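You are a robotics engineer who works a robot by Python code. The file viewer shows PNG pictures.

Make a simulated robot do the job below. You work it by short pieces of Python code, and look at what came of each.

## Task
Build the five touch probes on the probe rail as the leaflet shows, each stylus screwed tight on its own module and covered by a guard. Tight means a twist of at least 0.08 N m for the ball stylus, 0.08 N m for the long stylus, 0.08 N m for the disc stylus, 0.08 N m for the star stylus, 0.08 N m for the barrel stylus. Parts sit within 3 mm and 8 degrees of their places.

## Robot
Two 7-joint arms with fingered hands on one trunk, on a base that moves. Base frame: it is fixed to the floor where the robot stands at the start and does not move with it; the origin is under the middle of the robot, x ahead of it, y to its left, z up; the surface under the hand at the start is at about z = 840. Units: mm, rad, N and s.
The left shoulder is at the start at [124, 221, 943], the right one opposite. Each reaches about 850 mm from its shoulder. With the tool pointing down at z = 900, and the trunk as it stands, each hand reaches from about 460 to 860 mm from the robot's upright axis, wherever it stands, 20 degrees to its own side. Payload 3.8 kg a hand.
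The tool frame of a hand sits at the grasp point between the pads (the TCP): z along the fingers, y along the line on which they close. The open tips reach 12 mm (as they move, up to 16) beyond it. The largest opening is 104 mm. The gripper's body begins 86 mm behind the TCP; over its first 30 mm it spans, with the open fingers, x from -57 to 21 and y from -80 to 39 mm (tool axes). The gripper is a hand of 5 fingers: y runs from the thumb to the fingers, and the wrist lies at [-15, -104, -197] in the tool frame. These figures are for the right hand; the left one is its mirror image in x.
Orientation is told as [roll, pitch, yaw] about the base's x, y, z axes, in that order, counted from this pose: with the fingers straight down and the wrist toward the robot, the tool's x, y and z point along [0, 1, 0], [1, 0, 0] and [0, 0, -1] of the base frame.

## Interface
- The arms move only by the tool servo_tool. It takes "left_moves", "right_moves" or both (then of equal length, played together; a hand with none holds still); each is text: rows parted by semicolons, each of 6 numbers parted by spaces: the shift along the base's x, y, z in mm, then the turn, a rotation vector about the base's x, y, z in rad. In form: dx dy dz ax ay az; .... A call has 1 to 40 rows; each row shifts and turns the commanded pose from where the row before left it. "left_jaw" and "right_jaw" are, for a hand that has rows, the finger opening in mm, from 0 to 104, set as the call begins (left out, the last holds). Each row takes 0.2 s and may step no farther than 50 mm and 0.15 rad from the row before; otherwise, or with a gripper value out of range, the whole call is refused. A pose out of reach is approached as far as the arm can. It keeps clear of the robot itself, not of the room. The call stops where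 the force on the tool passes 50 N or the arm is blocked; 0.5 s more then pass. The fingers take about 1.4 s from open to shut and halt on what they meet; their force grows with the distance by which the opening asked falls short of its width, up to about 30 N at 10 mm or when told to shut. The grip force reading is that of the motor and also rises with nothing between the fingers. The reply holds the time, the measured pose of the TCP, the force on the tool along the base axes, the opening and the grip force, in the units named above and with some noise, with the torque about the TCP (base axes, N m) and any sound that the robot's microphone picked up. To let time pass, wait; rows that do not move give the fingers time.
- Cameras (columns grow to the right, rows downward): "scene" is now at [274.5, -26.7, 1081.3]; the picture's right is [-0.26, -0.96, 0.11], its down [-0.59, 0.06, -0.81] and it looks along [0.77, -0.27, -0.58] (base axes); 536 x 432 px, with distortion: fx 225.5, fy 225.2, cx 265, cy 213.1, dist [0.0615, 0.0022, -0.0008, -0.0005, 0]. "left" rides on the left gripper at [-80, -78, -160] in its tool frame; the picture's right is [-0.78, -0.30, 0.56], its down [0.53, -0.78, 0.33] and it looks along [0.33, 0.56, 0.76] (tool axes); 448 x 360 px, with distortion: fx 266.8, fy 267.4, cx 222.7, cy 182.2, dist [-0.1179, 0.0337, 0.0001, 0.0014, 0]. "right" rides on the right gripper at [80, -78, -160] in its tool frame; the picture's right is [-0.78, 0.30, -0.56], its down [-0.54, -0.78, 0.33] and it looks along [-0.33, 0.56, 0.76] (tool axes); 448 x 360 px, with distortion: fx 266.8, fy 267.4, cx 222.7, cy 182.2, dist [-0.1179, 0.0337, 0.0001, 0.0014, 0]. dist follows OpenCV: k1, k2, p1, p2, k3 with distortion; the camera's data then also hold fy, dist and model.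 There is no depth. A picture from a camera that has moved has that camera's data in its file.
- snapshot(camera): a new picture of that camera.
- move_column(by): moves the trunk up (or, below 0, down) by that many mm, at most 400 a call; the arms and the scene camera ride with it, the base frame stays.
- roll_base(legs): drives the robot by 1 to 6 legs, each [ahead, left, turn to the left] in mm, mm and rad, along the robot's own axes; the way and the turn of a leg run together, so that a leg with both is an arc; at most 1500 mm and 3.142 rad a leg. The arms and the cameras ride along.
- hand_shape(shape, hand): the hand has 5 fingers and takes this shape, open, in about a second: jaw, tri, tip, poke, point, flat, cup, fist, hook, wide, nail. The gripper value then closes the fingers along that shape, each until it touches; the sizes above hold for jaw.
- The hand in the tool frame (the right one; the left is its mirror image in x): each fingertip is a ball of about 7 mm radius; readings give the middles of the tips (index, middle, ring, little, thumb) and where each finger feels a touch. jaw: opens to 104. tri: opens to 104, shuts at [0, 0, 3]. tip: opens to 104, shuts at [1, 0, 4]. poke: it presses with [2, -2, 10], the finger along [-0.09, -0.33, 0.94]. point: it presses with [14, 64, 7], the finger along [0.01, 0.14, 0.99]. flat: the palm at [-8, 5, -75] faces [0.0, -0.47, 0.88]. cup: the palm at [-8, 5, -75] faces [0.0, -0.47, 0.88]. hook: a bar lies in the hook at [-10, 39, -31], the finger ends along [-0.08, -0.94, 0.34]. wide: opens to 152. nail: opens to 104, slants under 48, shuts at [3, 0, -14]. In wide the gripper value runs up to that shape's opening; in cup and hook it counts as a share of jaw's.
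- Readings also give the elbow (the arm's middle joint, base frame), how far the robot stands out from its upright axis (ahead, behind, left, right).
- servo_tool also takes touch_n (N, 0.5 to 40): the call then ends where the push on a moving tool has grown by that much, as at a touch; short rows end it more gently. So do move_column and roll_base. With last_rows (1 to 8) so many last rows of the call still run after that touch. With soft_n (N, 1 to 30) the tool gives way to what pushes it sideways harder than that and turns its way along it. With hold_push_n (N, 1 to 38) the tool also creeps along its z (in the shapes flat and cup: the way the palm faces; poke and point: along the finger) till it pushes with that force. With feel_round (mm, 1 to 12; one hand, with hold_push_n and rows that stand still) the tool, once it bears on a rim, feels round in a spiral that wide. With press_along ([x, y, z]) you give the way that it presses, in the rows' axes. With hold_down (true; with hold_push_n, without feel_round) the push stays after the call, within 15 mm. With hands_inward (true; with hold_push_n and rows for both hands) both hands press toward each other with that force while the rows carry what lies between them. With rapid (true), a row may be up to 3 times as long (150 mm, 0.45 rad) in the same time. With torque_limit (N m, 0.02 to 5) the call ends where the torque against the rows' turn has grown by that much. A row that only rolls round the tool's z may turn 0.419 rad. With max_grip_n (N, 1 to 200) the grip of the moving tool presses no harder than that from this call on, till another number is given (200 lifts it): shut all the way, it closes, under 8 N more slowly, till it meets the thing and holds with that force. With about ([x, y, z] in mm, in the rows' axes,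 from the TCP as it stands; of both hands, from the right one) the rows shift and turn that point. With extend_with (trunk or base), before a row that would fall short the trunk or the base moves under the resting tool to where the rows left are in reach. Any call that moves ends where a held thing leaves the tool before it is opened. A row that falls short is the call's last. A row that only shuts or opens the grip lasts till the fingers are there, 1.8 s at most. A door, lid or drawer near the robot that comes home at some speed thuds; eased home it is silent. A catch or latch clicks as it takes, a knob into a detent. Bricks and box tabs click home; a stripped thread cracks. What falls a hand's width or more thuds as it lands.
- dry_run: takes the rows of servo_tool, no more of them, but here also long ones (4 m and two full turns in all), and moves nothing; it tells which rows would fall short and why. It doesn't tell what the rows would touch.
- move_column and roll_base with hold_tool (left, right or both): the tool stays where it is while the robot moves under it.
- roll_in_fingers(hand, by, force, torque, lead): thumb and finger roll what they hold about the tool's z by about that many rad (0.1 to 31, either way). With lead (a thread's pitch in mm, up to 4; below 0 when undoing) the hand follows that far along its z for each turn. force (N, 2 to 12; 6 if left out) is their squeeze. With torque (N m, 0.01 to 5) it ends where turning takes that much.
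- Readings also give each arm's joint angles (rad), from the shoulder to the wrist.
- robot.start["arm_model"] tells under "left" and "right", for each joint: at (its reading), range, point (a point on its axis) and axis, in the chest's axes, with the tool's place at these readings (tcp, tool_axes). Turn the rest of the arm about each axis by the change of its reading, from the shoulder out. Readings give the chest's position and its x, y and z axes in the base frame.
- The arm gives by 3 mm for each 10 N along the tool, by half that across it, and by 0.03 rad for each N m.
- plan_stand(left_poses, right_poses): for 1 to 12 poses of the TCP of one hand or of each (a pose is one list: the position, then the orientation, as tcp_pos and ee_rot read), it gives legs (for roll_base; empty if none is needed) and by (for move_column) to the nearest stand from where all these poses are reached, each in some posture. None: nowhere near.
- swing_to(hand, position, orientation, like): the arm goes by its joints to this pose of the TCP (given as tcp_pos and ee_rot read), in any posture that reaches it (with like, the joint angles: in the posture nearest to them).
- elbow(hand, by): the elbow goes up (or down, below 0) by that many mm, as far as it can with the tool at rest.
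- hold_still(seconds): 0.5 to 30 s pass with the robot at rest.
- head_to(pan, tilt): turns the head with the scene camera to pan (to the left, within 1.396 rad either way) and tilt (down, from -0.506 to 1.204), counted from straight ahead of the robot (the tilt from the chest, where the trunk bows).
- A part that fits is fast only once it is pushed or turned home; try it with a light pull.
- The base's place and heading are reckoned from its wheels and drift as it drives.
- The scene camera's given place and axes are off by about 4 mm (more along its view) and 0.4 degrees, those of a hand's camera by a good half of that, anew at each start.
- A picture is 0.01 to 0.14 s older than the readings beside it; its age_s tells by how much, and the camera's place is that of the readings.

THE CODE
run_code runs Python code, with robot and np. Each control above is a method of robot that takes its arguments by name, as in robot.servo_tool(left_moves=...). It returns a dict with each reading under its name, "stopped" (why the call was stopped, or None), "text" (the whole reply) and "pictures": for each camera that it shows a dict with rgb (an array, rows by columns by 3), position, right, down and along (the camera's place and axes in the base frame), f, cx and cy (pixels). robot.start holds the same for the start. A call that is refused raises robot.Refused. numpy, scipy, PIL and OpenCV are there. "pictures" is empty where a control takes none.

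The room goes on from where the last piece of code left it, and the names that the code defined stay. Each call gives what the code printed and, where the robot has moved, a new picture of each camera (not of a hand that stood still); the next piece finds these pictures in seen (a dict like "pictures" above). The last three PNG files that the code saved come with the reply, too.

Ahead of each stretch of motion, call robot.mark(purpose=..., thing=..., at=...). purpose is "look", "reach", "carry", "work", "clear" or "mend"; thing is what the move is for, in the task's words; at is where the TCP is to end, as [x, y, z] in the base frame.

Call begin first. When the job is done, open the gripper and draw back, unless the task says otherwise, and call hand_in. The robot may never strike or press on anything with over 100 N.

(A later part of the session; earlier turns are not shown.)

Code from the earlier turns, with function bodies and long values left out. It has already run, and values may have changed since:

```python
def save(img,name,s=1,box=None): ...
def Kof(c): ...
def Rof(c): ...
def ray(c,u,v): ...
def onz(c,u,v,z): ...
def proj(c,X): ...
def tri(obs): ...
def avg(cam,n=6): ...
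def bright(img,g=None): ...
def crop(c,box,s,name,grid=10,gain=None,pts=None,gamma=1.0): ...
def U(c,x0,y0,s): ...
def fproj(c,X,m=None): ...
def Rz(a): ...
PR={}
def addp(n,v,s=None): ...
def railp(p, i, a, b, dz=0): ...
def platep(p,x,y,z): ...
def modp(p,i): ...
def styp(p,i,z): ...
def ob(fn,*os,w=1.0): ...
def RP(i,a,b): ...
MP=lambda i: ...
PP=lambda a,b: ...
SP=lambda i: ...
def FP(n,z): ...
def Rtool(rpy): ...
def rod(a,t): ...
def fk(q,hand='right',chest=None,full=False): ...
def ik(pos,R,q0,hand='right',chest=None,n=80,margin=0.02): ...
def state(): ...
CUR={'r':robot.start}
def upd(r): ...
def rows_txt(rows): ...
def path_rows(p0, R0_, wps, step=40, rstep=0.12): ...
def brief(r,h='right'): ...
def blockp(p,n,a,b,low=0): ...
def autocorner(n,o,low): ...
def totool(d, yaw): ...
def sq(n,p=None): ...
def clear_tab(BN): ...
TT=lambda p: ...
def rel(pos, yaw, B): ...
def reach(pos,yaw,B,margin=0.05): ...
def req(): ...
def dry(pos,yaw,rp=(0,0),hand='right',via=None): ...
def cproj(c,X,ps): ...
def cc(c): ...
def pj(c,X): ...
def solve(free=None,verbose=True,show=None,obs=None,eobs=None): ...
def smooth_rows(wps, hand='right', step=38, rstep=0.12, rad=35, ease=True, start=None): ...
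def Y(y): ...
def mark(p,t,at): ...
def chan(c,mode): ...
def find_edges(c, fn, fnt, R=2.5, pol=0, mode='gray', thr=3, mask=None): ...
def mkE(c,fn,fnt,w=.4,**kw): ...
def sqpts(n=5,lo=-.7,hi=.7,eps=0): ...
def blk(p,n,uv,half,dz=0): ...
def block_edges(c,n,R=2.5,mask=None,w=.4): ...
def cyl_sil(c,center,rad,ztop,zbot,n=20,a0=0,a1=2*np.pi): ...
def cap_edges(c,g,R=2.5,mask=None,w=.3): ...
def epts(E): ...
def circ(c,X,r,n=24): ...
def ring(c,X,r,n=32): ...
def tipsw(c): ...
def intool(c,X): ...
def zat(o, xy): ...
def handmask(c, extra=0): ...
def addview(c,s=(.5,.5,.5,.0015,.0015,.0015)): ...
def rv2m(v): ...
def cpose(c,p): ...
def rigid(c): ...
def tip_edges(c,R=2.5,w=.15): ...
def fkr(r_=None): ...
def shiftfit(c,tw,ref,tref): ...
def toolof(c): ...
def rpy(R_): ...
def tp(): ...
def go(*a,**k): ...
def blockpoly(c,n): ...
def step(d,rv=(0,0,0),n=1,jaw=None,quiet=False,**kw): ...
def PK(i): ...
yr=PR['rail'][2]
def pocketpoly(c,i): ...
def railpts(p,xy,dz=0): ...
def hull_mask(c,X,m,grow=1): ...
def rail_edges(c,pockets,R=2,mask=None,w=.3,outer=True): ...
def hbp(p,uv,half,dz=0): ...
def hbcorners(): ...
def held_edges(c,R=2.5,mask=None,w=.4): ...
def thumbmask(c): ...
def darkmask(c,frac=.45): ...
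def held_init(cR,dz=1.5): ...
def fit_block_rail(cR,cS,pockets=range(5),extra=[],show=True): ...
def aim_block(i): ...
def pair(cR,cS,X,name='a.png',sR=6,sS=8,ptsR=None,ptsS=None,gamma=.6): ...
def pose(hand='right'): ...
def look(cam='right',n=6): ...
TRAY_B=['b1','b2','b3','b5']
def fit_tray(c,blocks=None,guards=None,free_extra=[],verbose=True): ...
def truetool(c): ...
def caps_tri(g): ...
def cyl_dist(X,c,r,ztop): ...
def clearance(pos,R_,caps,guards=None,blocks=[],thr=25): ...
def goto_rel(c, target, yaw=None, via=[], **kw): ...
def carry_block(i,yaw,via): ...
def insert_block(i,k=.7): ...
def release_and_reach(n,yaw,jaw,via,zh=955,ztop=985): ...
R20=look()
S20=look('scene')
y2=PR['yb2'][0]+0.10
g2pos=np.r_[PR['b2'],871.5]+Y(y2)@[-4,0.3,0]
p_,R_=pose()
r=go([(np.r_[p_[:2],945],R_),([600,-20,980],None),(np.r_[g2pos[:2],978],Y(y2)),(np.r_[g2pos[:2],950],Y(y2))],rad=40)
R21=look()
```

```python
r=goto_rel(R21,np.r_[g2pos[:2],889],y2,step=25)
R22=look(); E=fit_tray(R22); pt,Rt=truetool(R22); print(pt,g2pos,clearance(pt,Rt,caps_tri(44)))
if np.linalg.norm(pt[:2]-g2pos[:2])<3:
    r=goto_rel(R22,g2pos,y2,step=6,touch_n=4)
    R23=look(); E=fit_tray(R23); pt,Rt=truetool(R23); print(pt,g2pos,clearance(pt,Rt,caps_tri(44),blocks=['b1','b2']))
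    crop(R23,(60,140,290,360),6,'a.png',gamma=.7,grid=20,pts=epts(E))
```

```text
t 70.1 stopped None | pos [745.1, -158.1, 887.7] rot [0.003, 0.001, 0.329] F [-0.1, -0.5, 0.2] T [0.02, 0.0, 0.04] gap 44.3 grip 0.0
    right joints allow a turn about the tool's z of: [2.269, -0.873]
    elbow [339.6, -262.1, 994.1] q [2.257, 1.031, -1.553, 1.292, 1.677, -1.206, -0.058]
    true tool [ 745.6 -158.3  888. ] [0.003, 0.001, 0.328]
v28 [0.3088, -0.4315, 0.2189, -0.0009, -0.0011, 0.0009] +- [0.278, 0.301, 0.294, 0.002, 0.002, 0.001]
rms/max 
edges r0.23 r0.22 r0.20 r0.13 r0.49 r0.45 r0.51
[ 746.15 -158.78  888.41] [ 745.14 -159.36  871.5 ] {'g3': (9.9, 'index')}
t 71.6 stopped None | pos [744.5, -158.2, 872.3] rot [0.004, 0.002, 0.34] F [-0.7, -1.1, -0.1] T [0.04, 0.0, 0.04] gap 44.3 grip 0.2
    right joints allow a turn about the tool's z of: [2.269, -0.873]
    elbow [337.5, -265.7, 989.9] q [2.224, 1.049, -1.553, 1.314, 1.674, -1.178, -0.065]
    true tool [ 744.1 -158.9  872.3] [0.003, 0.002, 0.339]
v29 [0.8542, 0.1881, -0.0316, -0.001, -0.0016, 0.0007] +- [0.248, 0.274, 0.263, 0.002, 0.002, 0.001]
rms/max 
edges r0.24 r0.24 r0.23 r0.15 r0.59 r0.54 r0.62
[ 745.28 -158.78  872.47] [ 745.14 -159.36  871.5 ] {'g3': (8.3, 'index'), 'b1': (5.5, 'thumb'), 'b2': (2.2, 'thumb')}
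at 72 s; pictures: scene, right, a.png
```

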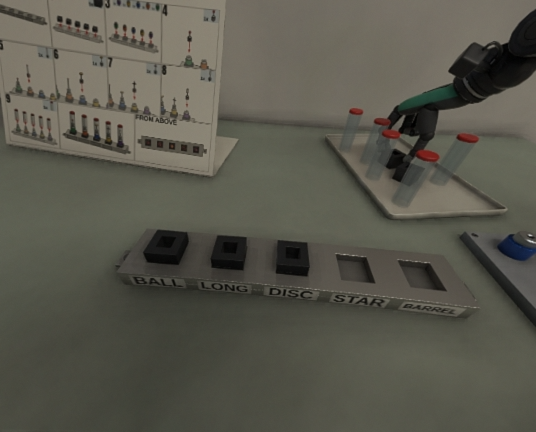

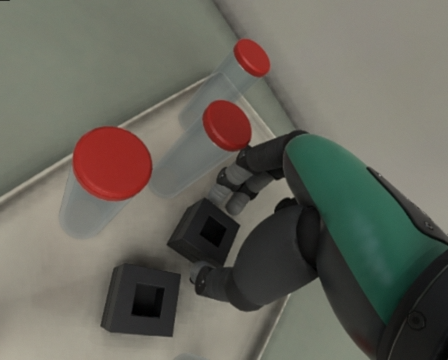

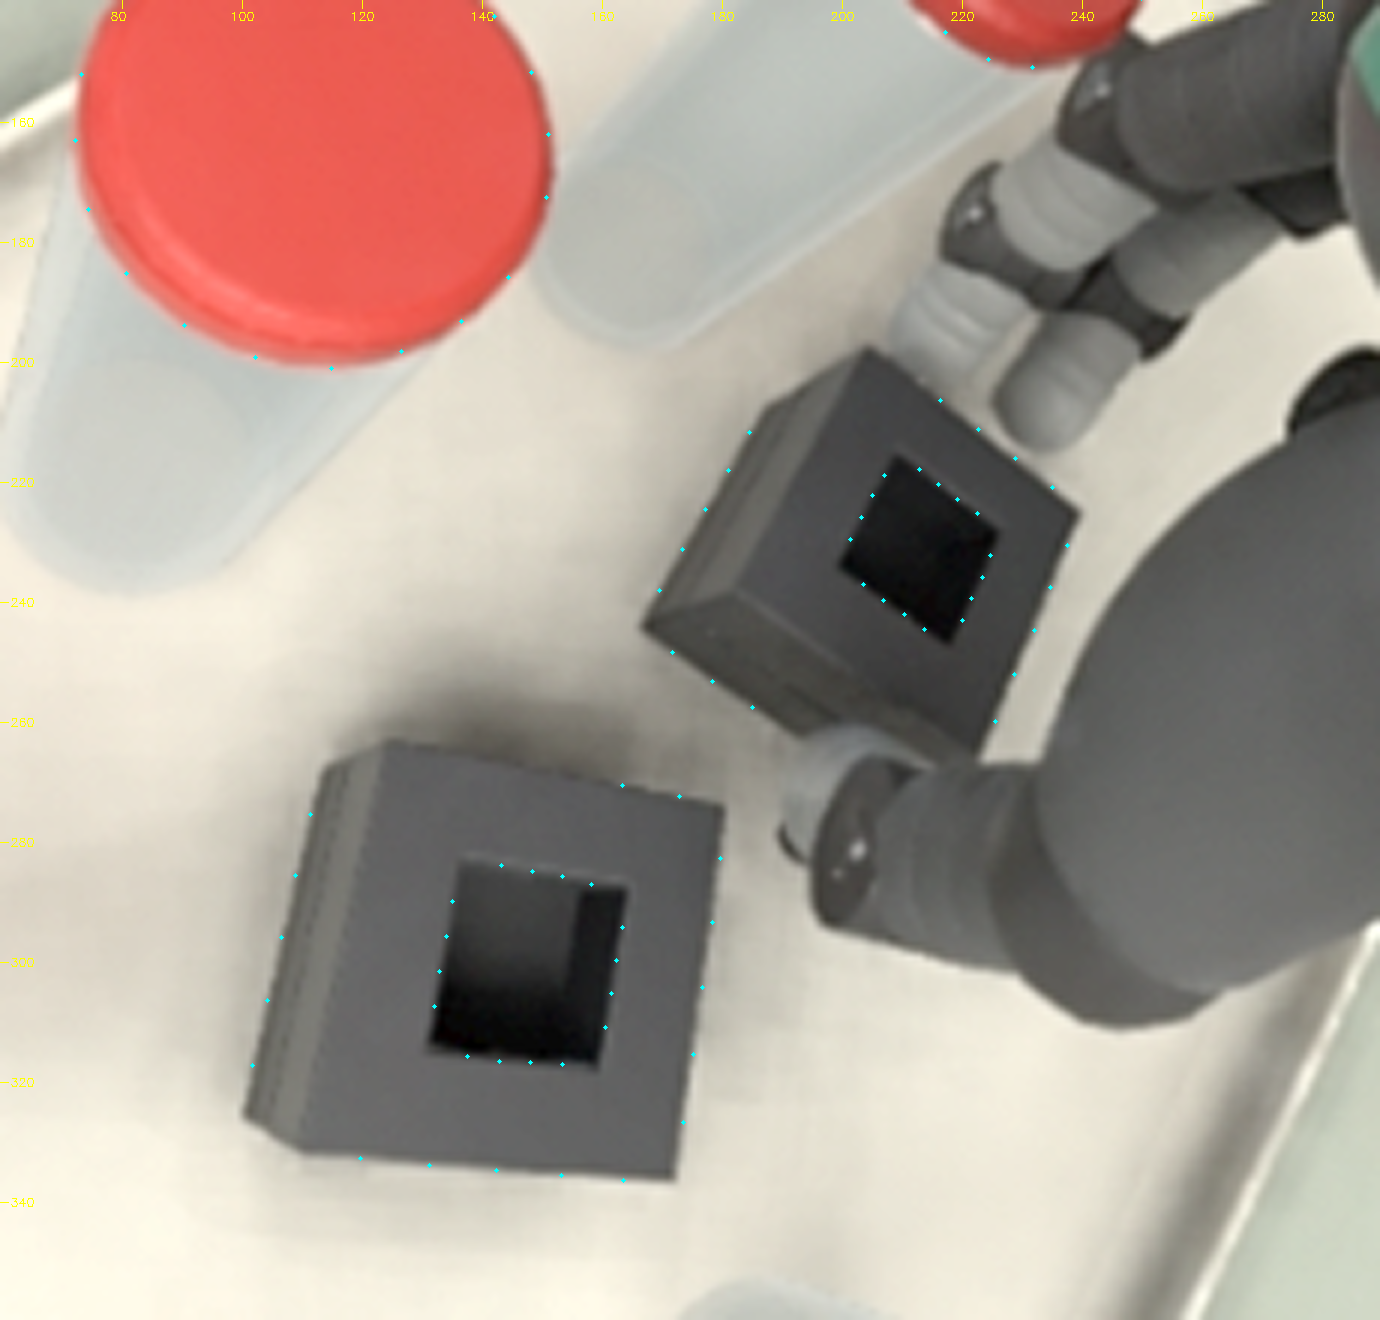

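```python
HOFF=np.array([4,0,-1.])
def held_init(cR):
    p_,R_=cR['tool']; addp('hb',np.r_[p_+R_@HOFF,0,0,rpy(R_)[2]],[5,5,3,.05,.05,.1])
r=step([0,0,0],jaw=20,quiet=True)
if r['right_finger_gap']>26 and r['right_grasp_force']>15:
    p_,R_=pose(); i=3; yaw=yr+np.pi/2; t=PK(i)[:2]-(Y(yaw)@HOFF)[:2]
    mark('carry','black block to the STAR pocket',np.r_[t,879])
    r=go([(np.r_[p_[:2],940],R_),(np.r_[p_[:2],988],R_),([560,-30,985],None),(np.r_[t,950],Y(yaw)),(np.r_[t,903],Y(yaw))],rad=40,rstep=0.14)
    if r:
        TRAY_B.remove('b2')
        R24=look();S24=look('scene')
        E,Eb=fit_block_rail(R24,S24,pockets=[3,4]); print(aim_block(3))
```

```text
t 72.7 stopped None | pos [744.5, -158.0, 872.2] rot [0.003, 0.001, 0.34] F [-0.2, -0.7, -0.3] T [-0.01, -0.01, -0.02] gap 29.9 grip 25.1
    right_mean force: [-0.06, 0.03, 0.09]
    right_touch: [[8.3, 18.7, 3.8], [-8.2, 18.1, 2.8], -, -, [-0.8, -17.7, 2.8]]
    right joints allow a turn about the tool's z of: [2.269, -0.873]
t 76.2 stopped None | pos [467.8, 49.7, 903.9] rot [-0.001, -0.003, 1.396] F [0.0, 0.0, 0.2] T [0.02, 0.03, 0.0] gap 29.0 grip 24.9
    right_touch: [[9.3, 19.2, 3.6], [-8.2, 17.5, 2.2], -, -, [-0.3, -17.8, 3.2]]
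    right joints allow a turn about the tool's z of: [3.142, -2.618]
    elbow [272.7, -301.0, 984.8] q [2.253, 1.286, -1.346, 2.215, 2.18, -1.3, -0.382]
    true tool [467.6  49.1 903.5] [-0.002, -0.003, 1.394]
v30 [1.7009, 0.3749, -0.1561, 0.0004, -0.0007, -0.0024] +- [0.483, 0.462, 0.717, 0.002, 0.002, 0.002]
v31 [0.483, -0.308, -0.0859, -0.0001, -0.0006, -0.001] +- [0.483, 0.53, 0.495, 0.001, 0.002, 0.002]
hb [466.5155, 49.9111, 904.0424, 0.0017, -0.0109, 1.3321] +- [0.324, 0.286, 0.487, 0.012, 0.011, 0.012]
rms/max 
edges r0.14 r0.21 r0.91 s0.22 s0.33 s0.66 r0.13 r0.48 r0.19 s0.22 s0.40 s0.33
(array([ -2.82,  -0.43, -12.83]), np.float64(0.0591172376138378))
at 76 s; pictures: scene, right, a.png
```

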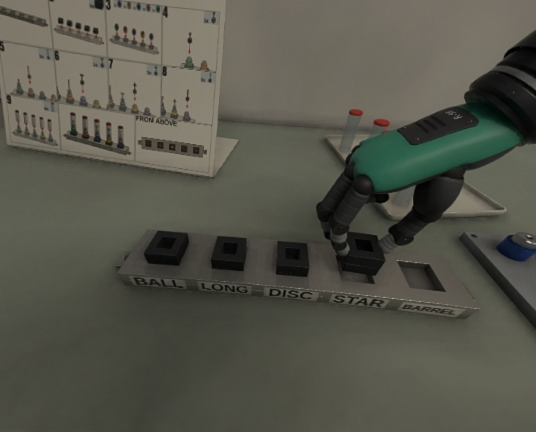

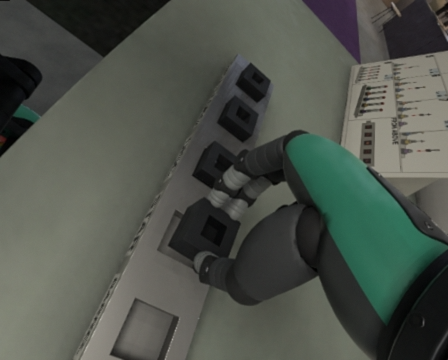

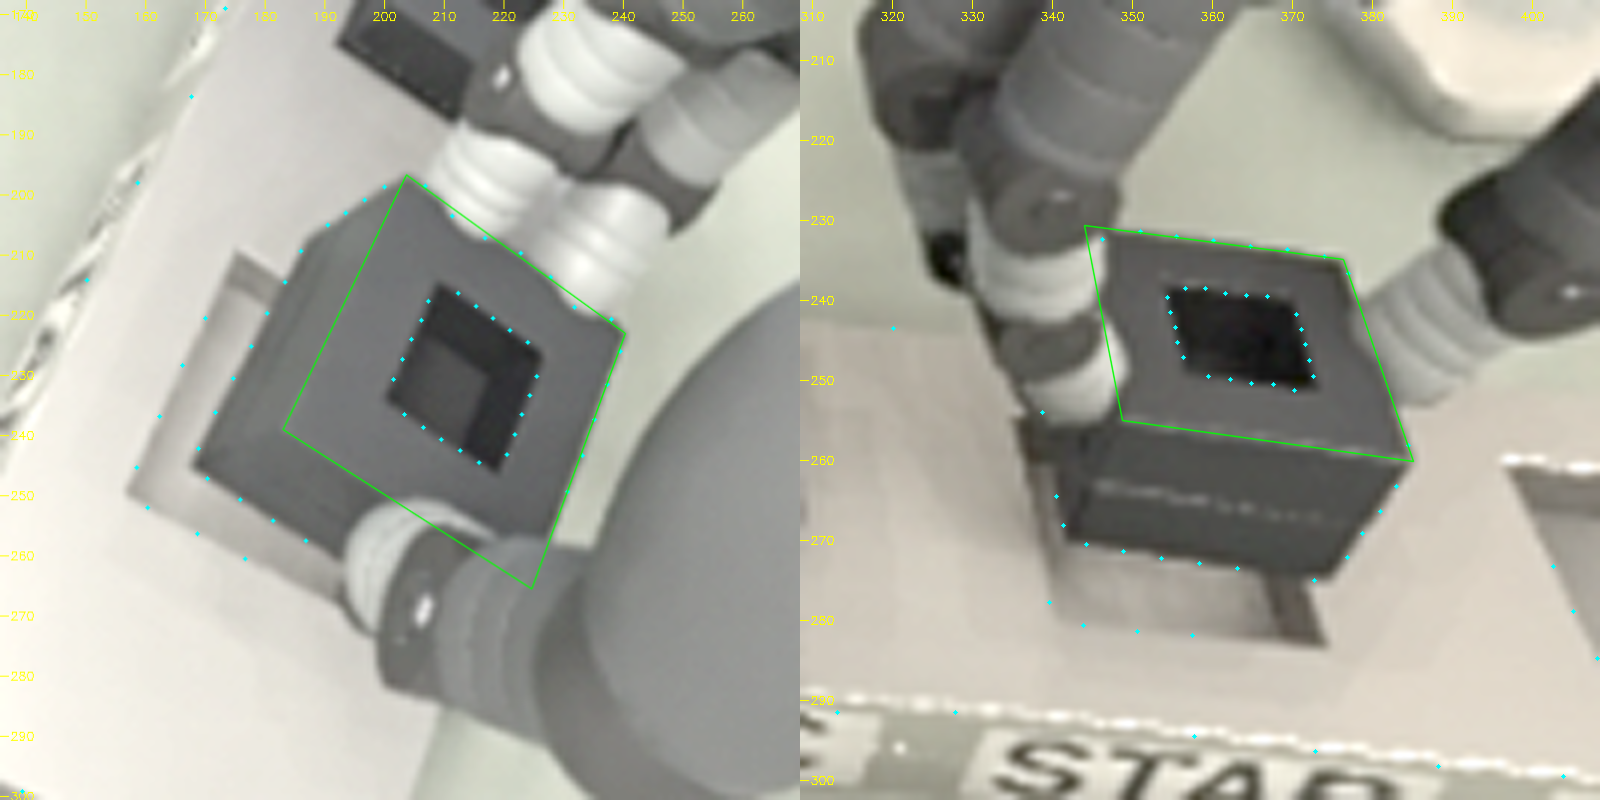

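```python
def insert_block(i,k=.5):
    d,dy=aim_block(i); rv=np.r_[-k*PR['hb'][3:5],dy]; p_,R_=pose(); d=d-np.cross(rv,R_@HOFF+[0,0,-26])
    h=-d[2]; a=max(h-5,2)
    rows=[np.r_[d[0]/2,d[1]/2,-a/2,rv/2]]*2+[np.r_[0,0,-(h-a+17)/8,0,0,0]]*8
    z0=p_[2]
    r=robot.servo_tool(right_moves=rows_txt(rows),touch_n=5); brief(r); p_,_=tp()
    depth=z0-p_[2]-h; print('depth in pocket %.1f'%depth, r['right_elbow']); return depth
dep=insert_block(3)
R25=look();S25=look('scene'); pair(R25,S25,PK(3)+[0,0,8])
```

```text
t 78.7 stopped stopped in row 10 (right hand): the force on the tool changed by as much as was asked; the commanded pose now lies on the row's line, as far along as the tool got | pos [467.2, 48.6, 879.5] rot [0.006, -0.004, 1.446] F [0.8, 0.1, 0.9] T [0.0, -0.01, 0.03] gap 29.2 grip 25.0
    right_touch: [[9.0, 19.5, 3.9], [-8.0, 17.6, 3.3], -, -, [0.7, -18.0, 3.1]]
    right joints allow a turn about the tool's z of: [0.873, -2.793]
    stopped in row 10 (right hand): the force on the tool changed by as much as was asked; the commanded pose now lies on the row's line, as far along as the tool got
    true tool [466.2  48.8 879.7] [0.007, -0.004, 1.446]
depth in pocket 10.9 [272.7, -301.8, 975.3]
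at 79 s; pictures: scene, right, a.png
```

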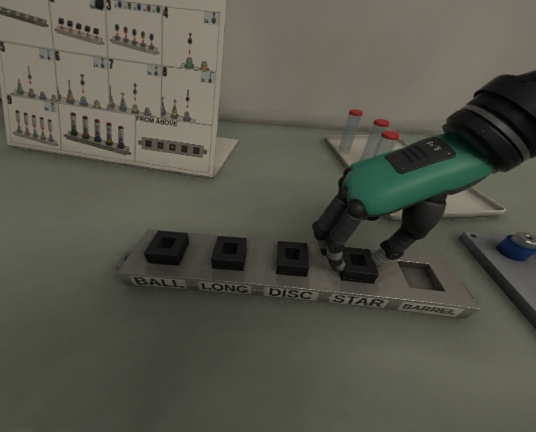

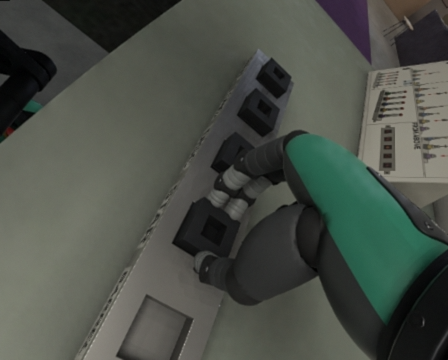

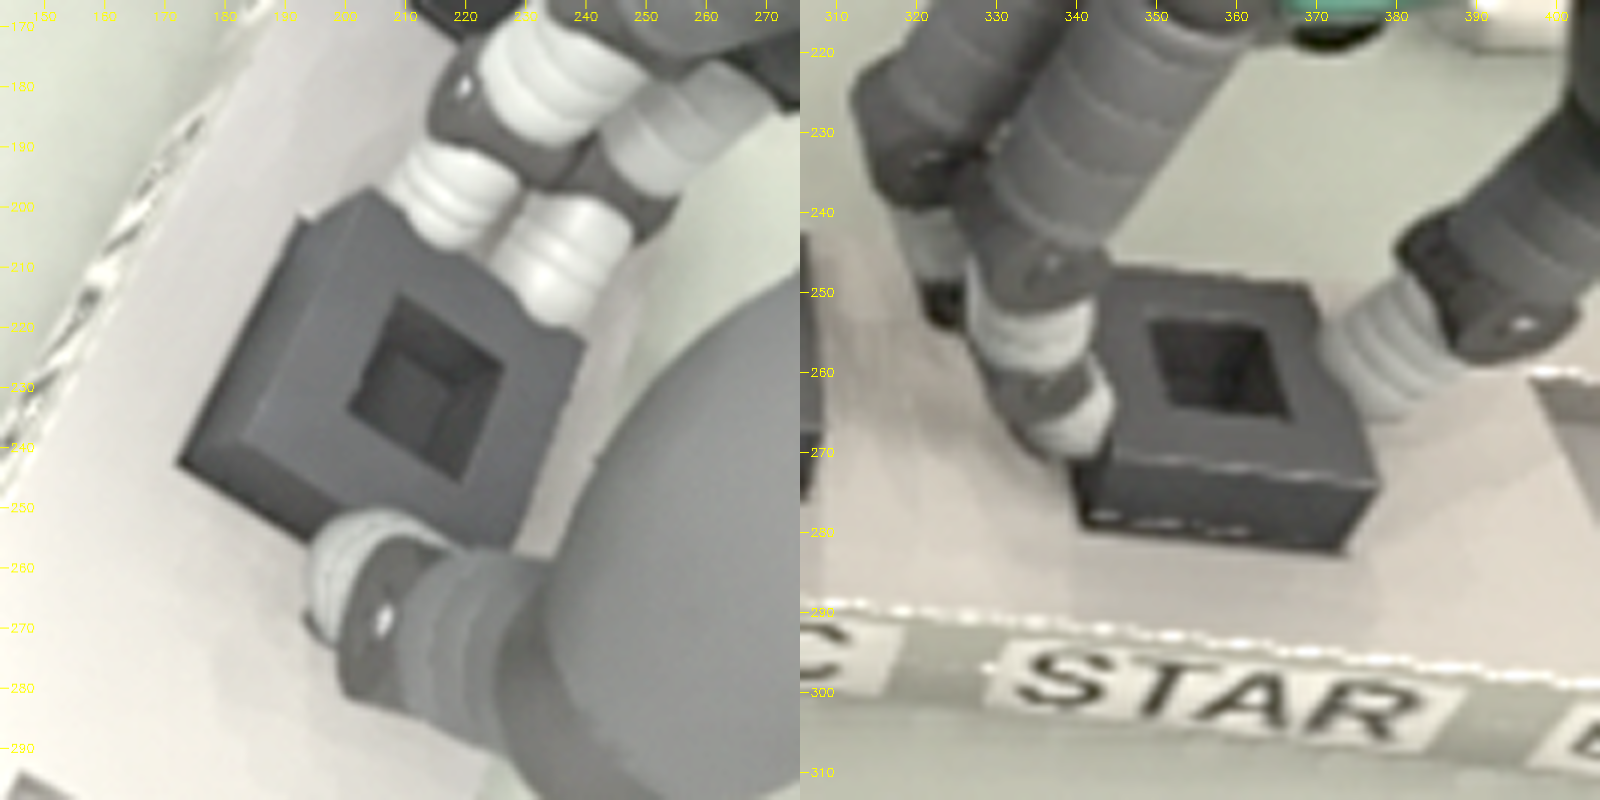

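```python
y1=PR['yb1'][0]; g1pos=np.r_[PR['b1'],871.5]+Y(y1)@[-1.5,0,0]
print(clearance(g1pos,Y(y1),caps_tri(46),blocks=['b1']))
p_,R_=pose()
mark('clear','black block',np.r_[p_[:2],930])
step([0,0,0],jaw=46,quiet=True)
mark('reach','black block',g1pos)
r=go([(np.r_[p_[:2],945],R_),([550,-30,980],None),(np.r_[g1pos[:2],978],Y(y1)),(np.r_[g1pos[:2],950],Y(y1))],rad=40)
R26=look(); E=fit_tray(R26); print(truetool(R26)[0],rpy(truetool(R26)[1]),g1pos,y1)
```

```text
{'g2': (9.5, 'index'), 'g3': (20.1, 'middle'), 'g5': (14.1, 'little'), 'b1': (4.3, 'thumb')}
t 80.2 stopped None | pos [467.4, 48.4, 879.1] rot [0.006, -0.004, 1.446] F [0.4, 0.0, 0.2] T [0.01, 0.01, 0.04] gap 47.0 grip 0.0
    right_mean force: [-0.17, 0.35, 0.38]
    right joints allow a turn about the tool's z of: [0.873, -2.793]
t 83.1 stopped None | pos [681.1, -153.1, 948.5] rot [-0.001, 0.008, 0.613] F [-0.4, -0.3, -0.1] T [0.03, 0.0, 0.01] gap 47.1 grip 0.0
    right joints allow a turn about the tool's z of: [2.618, -1.047]
    elbow [317.5, -275.0, 997.5] q [2.253, 1.115, -1.363, 1.374, 1.801, -1.429, -0.295]
    true tool [ 681.4 -153.2  949.4] [-0.001, 0.008, 0.612]
v32 [1.1496, -0.0031, 0.1318, -0.0004, -0.0015, -0.0004] +- [0.391, 0.413, 0.49, 0.002, 0.002, 0.002]
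rms/max 
edges r0.19 r0.23 r0.36 r0.22 r0.33 r0.35 r0.30
[ 682.78 -153.35  949.74] [-0.    0.01  0.61] [ 681.6  -154.07  871.5 ] 0.6018989468711645
at 83 s; pictures: scene, right
```

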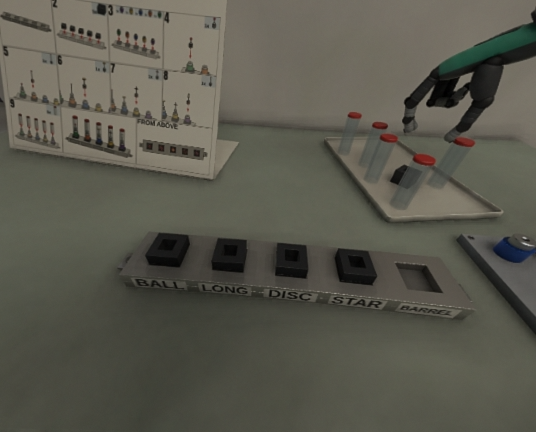

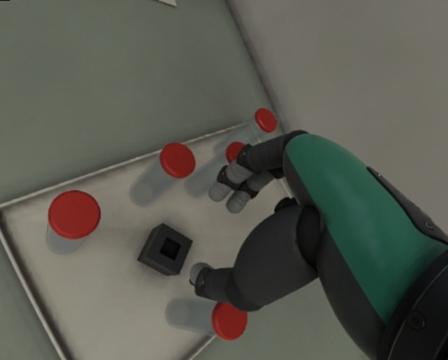

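```python
r=goto_rel(R26,g1pos,y1,step=22)
R27=look(); E=fit_tray(R27); pt,Rt=truetool(R27); print(pt,g1pos,clearance(pt,Rt,caps_tri(47),blocks=['b1']))
if abs(pt[2]-871.5)<2 and np.linalg.norm(pt[:2]-g1pos[:2])<3:
  HOFF=np.r_[(np.r_[PR['b1'],0]-pt)@Rt[:,0],0,pt[2]-PR['zb'][0]]; print(HOFF)
  r=step([0,0,0],jaw=20,quiet=True)
  if r['right_finger_gap']>26 and r['right_grasp_force']>15:
    p_,R_=pose(); i=4; yaw=yr+np.pi/2; t=PK(i)[:2]-(Y(yaw)@HOFF)[:2]-[1.5,0]
    mark('carry','black block to the BARREL pocket',np.r_[t,879])
    r=go([(np.r_[p_[:2],940],R_),(np.r_[p_[:2],988],R_),([540,-70,985],None),(np.r_[t,950],Y(yaw)),(np.r_[t,903],Y(yaw))],rad=40,rstep=0.14)
    if r:
        TRAY_B.remove('b1')
        R28=look();S28=look('scene')
        E,Eb=fit_block_rail(R28,S28,pockets=[4]); print(aim_block(4))
```

```text
t 84.3 stopped None | pos [679.7, -155.2, 870.5] rot [0.006, 0.002, 0.604] F [0.6, -0.8, 0.3] T [0.03, 0.04, -0.03] gap 47.1 grip 0.1
    right joints allow a turn about the tool's z of: [2.967, -1.222]
    elbow [291.7, -294.0, 974.8] q [2.157, 1.229, -1.45, 1.52, 1.808, -1.244, -0.3]
    true tool [ 679.4 -156.   871.1] [0.005, 0.002, 0.602]
v33 [0.9129, 0.7876, 0.1475, -0.0013, -0.0014, 0.0] +- [0.215, 0.29, 0.302, 0.002, 0.001, 0.001]
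rms/max 
edges r0.22 r0.29 r0.64 r0.58 r0.60 r0.62 r0.50
[ 680.51 -155.41  871.43] [ 681.6  -154.07  871.5 ] {'g2': (10.3, 'index'), 'g3': (21.5, 'middle'), 'g5': (12.5, 'little'), 'b1': (4.1, 'index')}
[-0.5   0.   -1.83]
t 85.7 stopped None | pos [679.4, -154.9, 870.6] rot [0.0, -0.002, 0.596] F [0.3, 0.1, 0.6] T [0.03, 0.01, 0.01] gap 29.7 grip 25.6
    right_mean force: [-0.07, -0.02, 0.08]
    right_touch: [[7.9, 17.5, 4.1], [-8.4, 18.1, 2.8], -, -, [0.1, -18.1, 3.0]]
    right joints allow a turn about the tool's z of: [2.967, -1.222]
t 88.7 stopped None | pos [449.7, -23.9, 905.0] rot [-0.001, 0.003, 1.389] F [0.3, 0.2, -0.8] T [0.0, 0.01, -0.05] gap 28.6 grip 25.0
    right_touch: [[7.4, 18.0, 3.3], [-8.8, 18.1, 3.3], -, -, [-1.3, -17.9, 2.6]]
    right joints allow a turn about the tool's z of: [0.873, -2.094]
    elbow [213.8, -318.0, 967.3] q [2.138, 1.513, -1.218, 2.222, 2.26, -1.424, -0.564]
    true tool [449.3 -23.8 905.1] [-0.001, 0.003, 1.389]
v34 [2.0647, 1.2636, -0.7614, 0.0008, -0.0007, -0.0019] +- [0.556, 0.485, 0.805, 0.002, 0.002, 0.002]
v35 [0.5828, -0.3213, -0.2029, -0.0003, -0.0006, -0.0] +- [0.518, 0.568, 0.535, 0.002, 0.002, 0.001]
hb [449.648, -22.1704, 906.505, -0.0076, -0.0194, 1.3739] +- [0.405, 0.345, 0.588, 0.012, 0.01, 0.011]
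rms/max 
edges r0.46 r0.89 s0.21 s0.68 r0.11 r0.19 r0.24 s0.21 s0.36 s0.24
(array([  0.63,  -0.77, -15.3 ]), np.float64(0.017402861360672928))
at 89 s; pictures: scene, right, a.png
```

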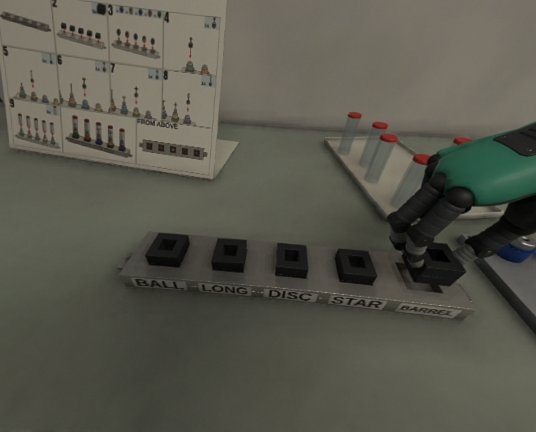

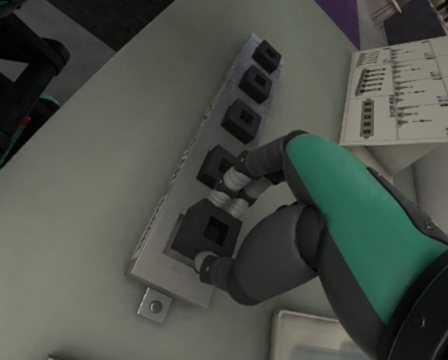

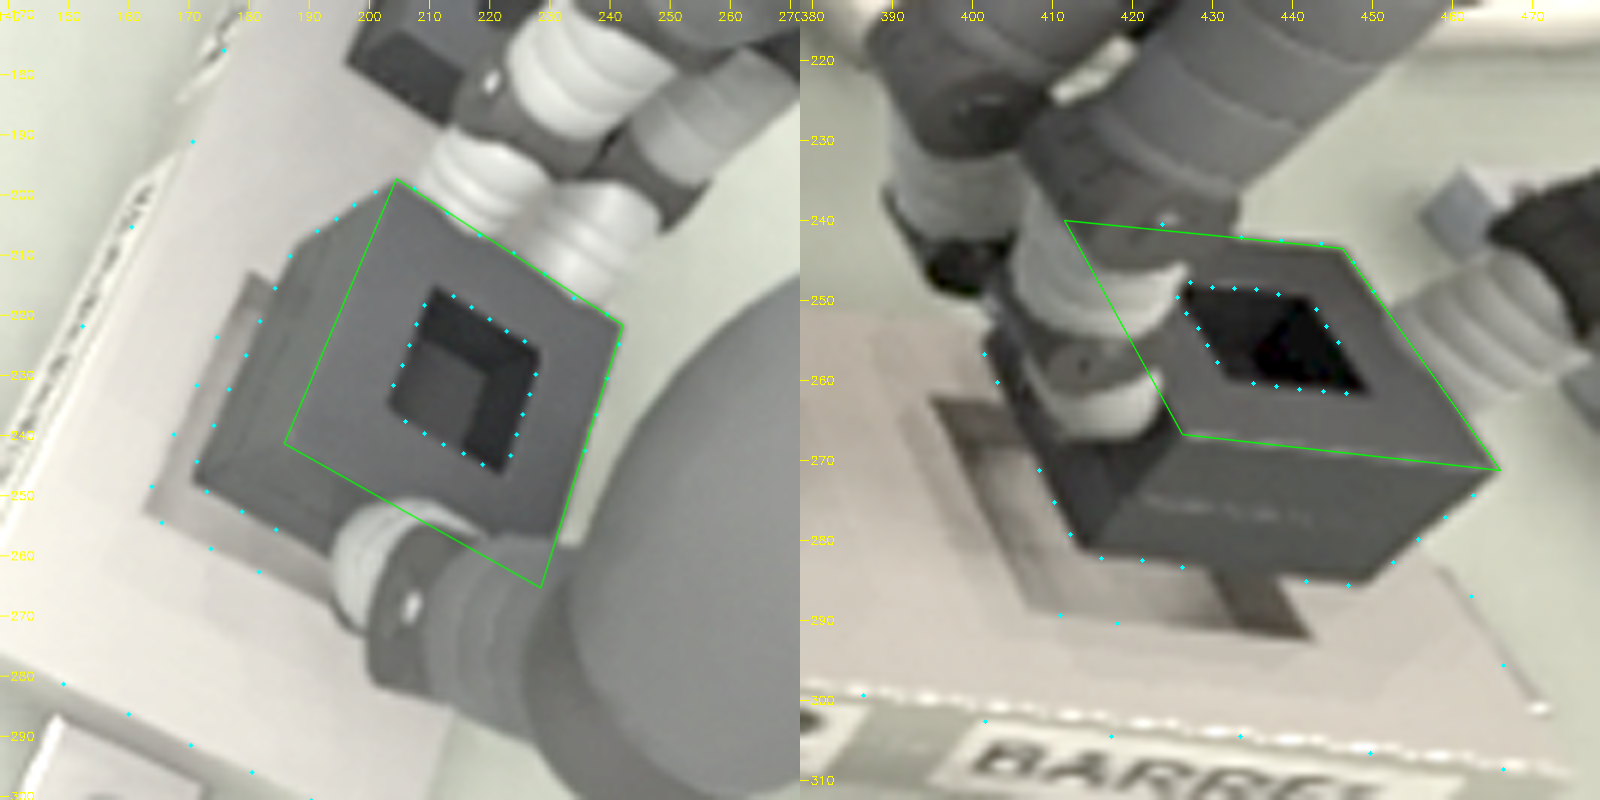

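```python
dep=insert_block(4)
R29=look();S29=look('scene'); pair(R29,S29,PK(4)+[0,0,8])
```

```text
t 90.4 stopped stopped in row 6 (right hand): the force on the tool changed by as much as was asked; the commanded pose now lies on the row's line, as far along as the tool got | pos [451.7, -24.3, 889.6] rot [0.013, 0.0, 1.406] F [1.2, 0.0, 0.8] T [0.02, 0.06, -0.05] gap 28.3 grip 25.1
    right_touch: [[9.1, 17.4, 4.7], [-9.3, 18.1, 4.1], -, -, [-1.9, -18.1, 3.0]]
    right joints allow a turn about the tool's z of: [0.873, -2.618]
    stopped in row 6 (right hand): the force on the tool changed by as much as was asked; the commanded pose now lies on the row's line, as far along as the tool got
    true tool [451.  -24.2 889.2] [0.012, -0.001, 1.406]
depth in pocket 0.7 [211.0, -318.0, 965.2]
at 90 s; pictures: scene, right, a.png
```

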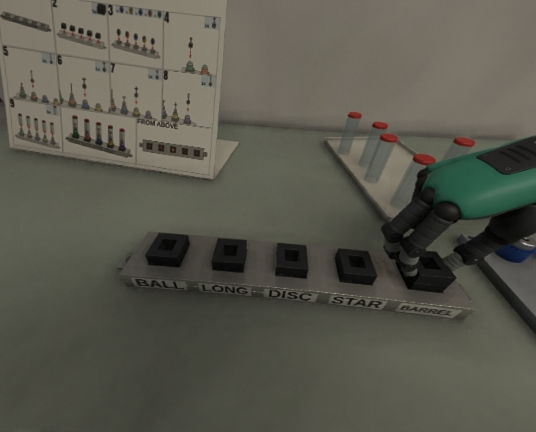

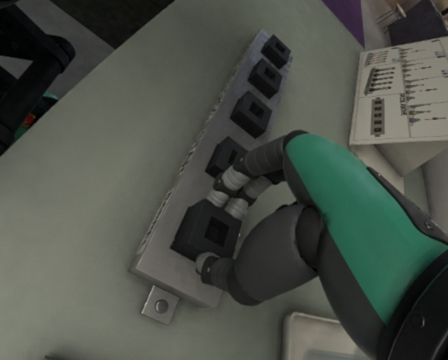

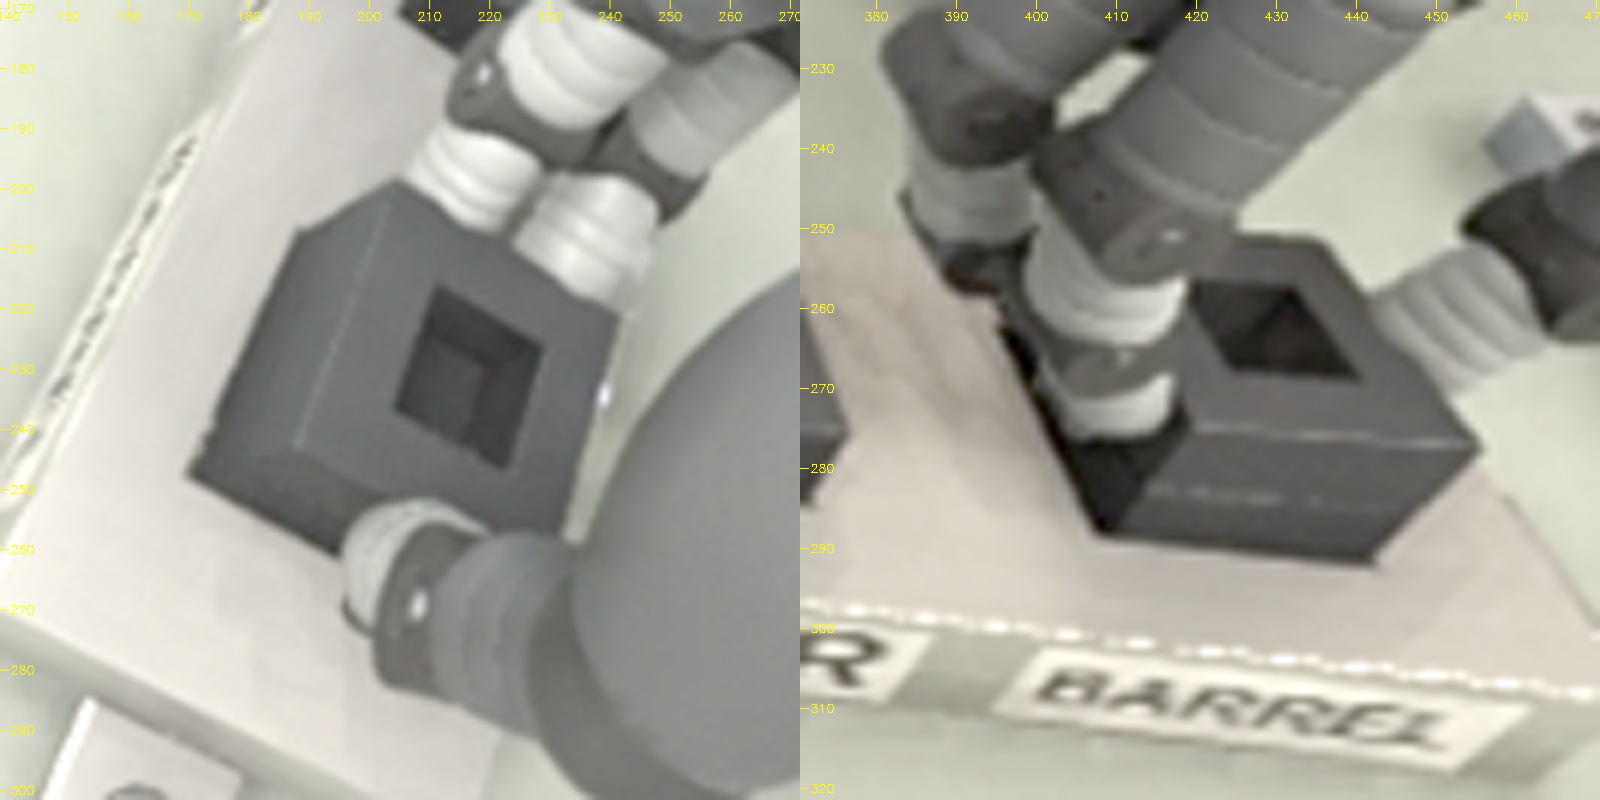

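```python
E,Eb=fit_block_rail(R29,S29,pockets=[]); print(aim_block(4))
```

```text
v36 [2.4332, 1.1293, -0.8852, 0.0006, -0.0007, -0.0008] +- [0.56, 0.501, 0.826, 0.002, 0.002, 0.002]
v37 [0.5555, -0.3728, 0.0218, -0.0012, -0.0008, 0.0005] +- [0.527, 0.584, 0.533, 0.002, 0.002, 0.002]
hb [451.8783, -23.158, 890.9869, 0.0007, 0.0261, 1.4106] +- [0.43, 0.39, 0.619, 0.012, 0.011, 0.012]
rms/max 
edges r0.87 s0.75 r0.22 r0.31 r0.32 s0.45 s0.33 s0.20 s1.15
(array([-0.4 ,  0.  ,  0.22]), np.float64(-0.019382405262862168))
at 90 s; pictures: a.png
```

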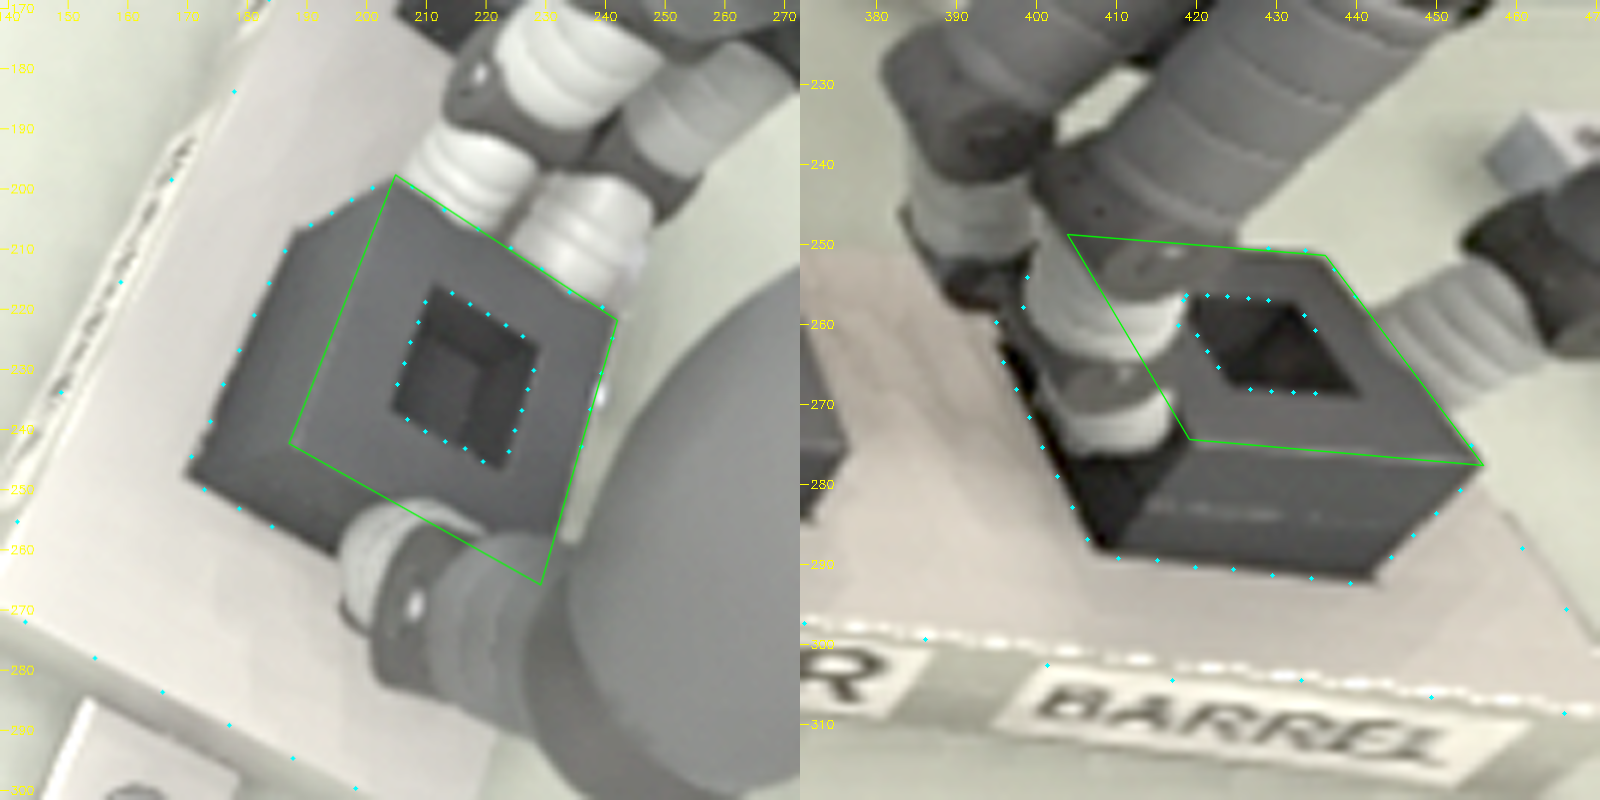

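```python
r=robot.servo_tool(right_moves=rows_txt([[-1.1,0.2,0,0,0,-.012],[0,0,-1,0,0,0]]+[[0,0,-2.5,0,0,0]]*6),touch_n=6); brief(r); tp()
R29=look();S29=look('scene'); pair(R29,S29,PK(4)+[0,0,8])
```

```text
t 91.9 stopped stopped in row 5 (right hand): the force on the tool changed by as much as was asked; the commanded pose now lies on the row's line, as far along as the tool got | pos [451.0, -23.7, 888.6] rot [0.01, -0.003, 1.392] F [1.2, 0.6, 0.9] T [0.07, -0.02, -0.01] gap 28.7 grip 24.6
    right_touch: [[9.0, 18.4, 3.9], [-9.3, 18.1, 3.4], -, -, [-1.8, -18.3, 2.0]]
    right joints allow a turn about the tool's z of: [0.698, -2.618]
    stopped in row 5 (right hand): the force on the tool changed by as much as was asked; the commanded pose now lies on the row's line, as far along as the tool got
    true tool [450.7 -23.8 888.4] [0.009, -0.004, 1.393]
at 92 s; pictures: scene, a.png
```

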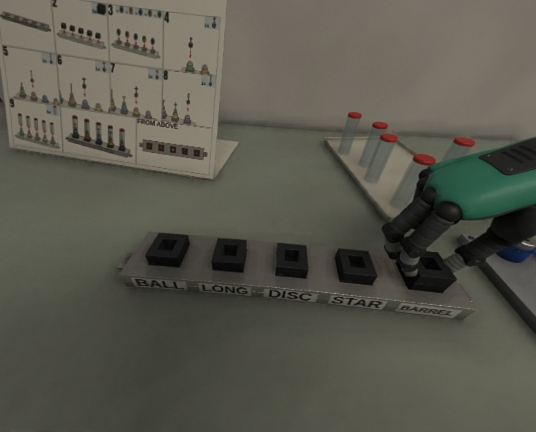

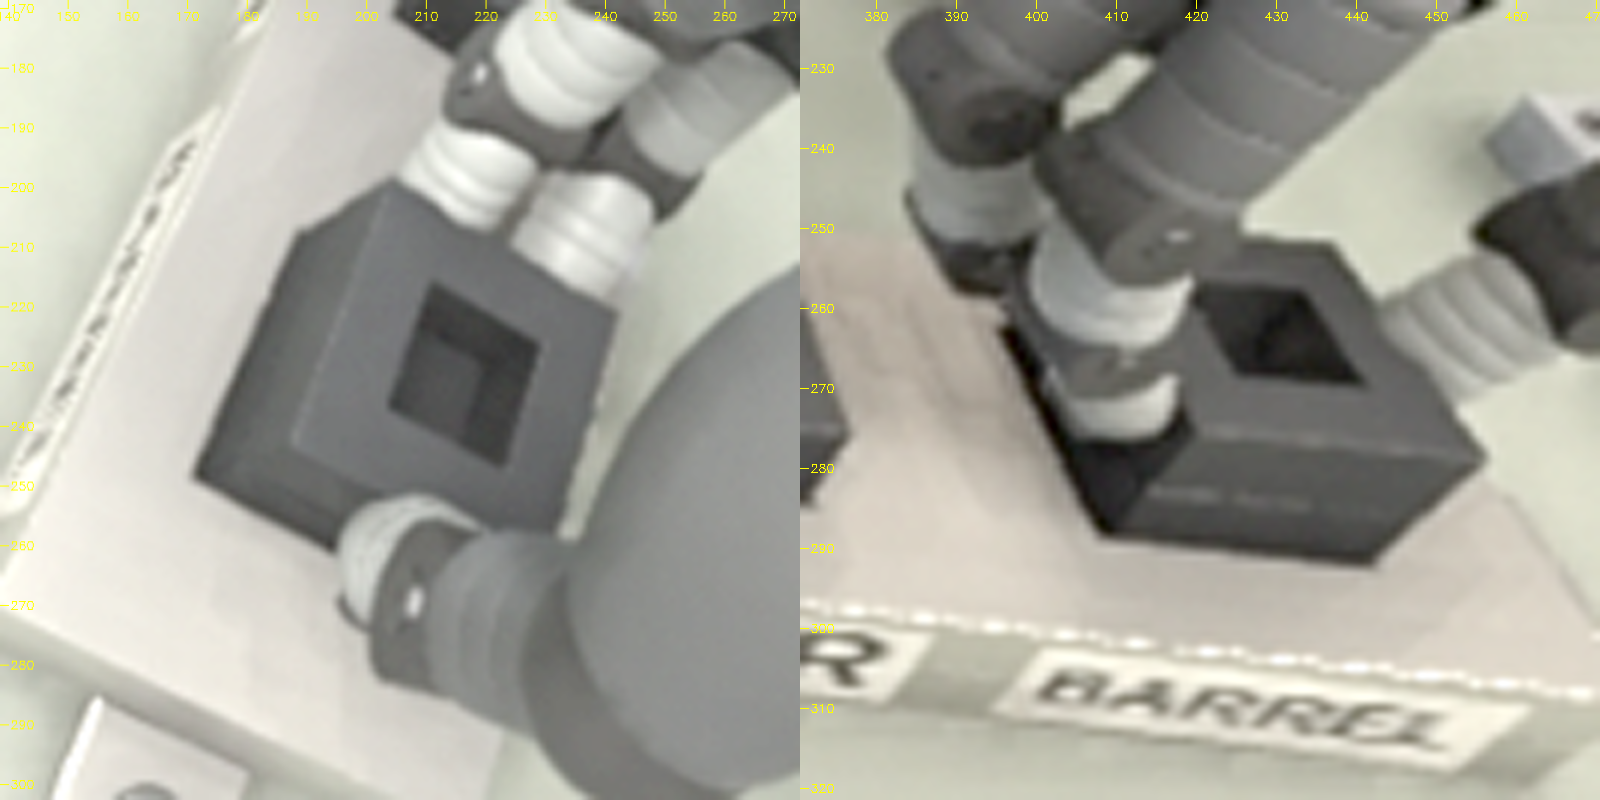

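```python
mark('work','black block: feel into the BARREL pocket',np.r_[PK(4)[:2],879])
r=robot.servo_tool(right_moves=rows_txt([[0]*6]*3),hold_push_n=8,feel_round=2.5); brief(r); tp()
R29=look();S29=look('scene'); pair(R29,S29,PK(4)+[0,0,8])
```

```text
t 94.6 stopped stopped in row 3 (right hand): it sank and bears again, or is held from two sides; the commanded pose is now the measured one | pos [451.4, -22.8, 879.1] rot [0.013, 0.009, 1.401] F [0.2, -0.1, 2.4] T [0.03, -0.01, 0.02] gap 29.2 grip 24.7
    right_mean force: [1.73, -0.65, 3.84]
    right_touch: [[8.8, 18.4, 3.5], [-8.3, 18.5, 2.9], -, -, [-0.1, -17.6, 1.9]]
    right joints allow a turn about the tool's z of: [0.698, -2.618]
    the right tool went since the first touch: [0.5, 0.3, -9.5]
    stopped in row 3 (right hand): it sank and bears again, or is held from two sides; the commanded pose is now the measured one
    true tool [451.5 -23.4 879.3] [0.013, 0.009, 1.401]
at 95 s; pictures: scene, right, a.png
```

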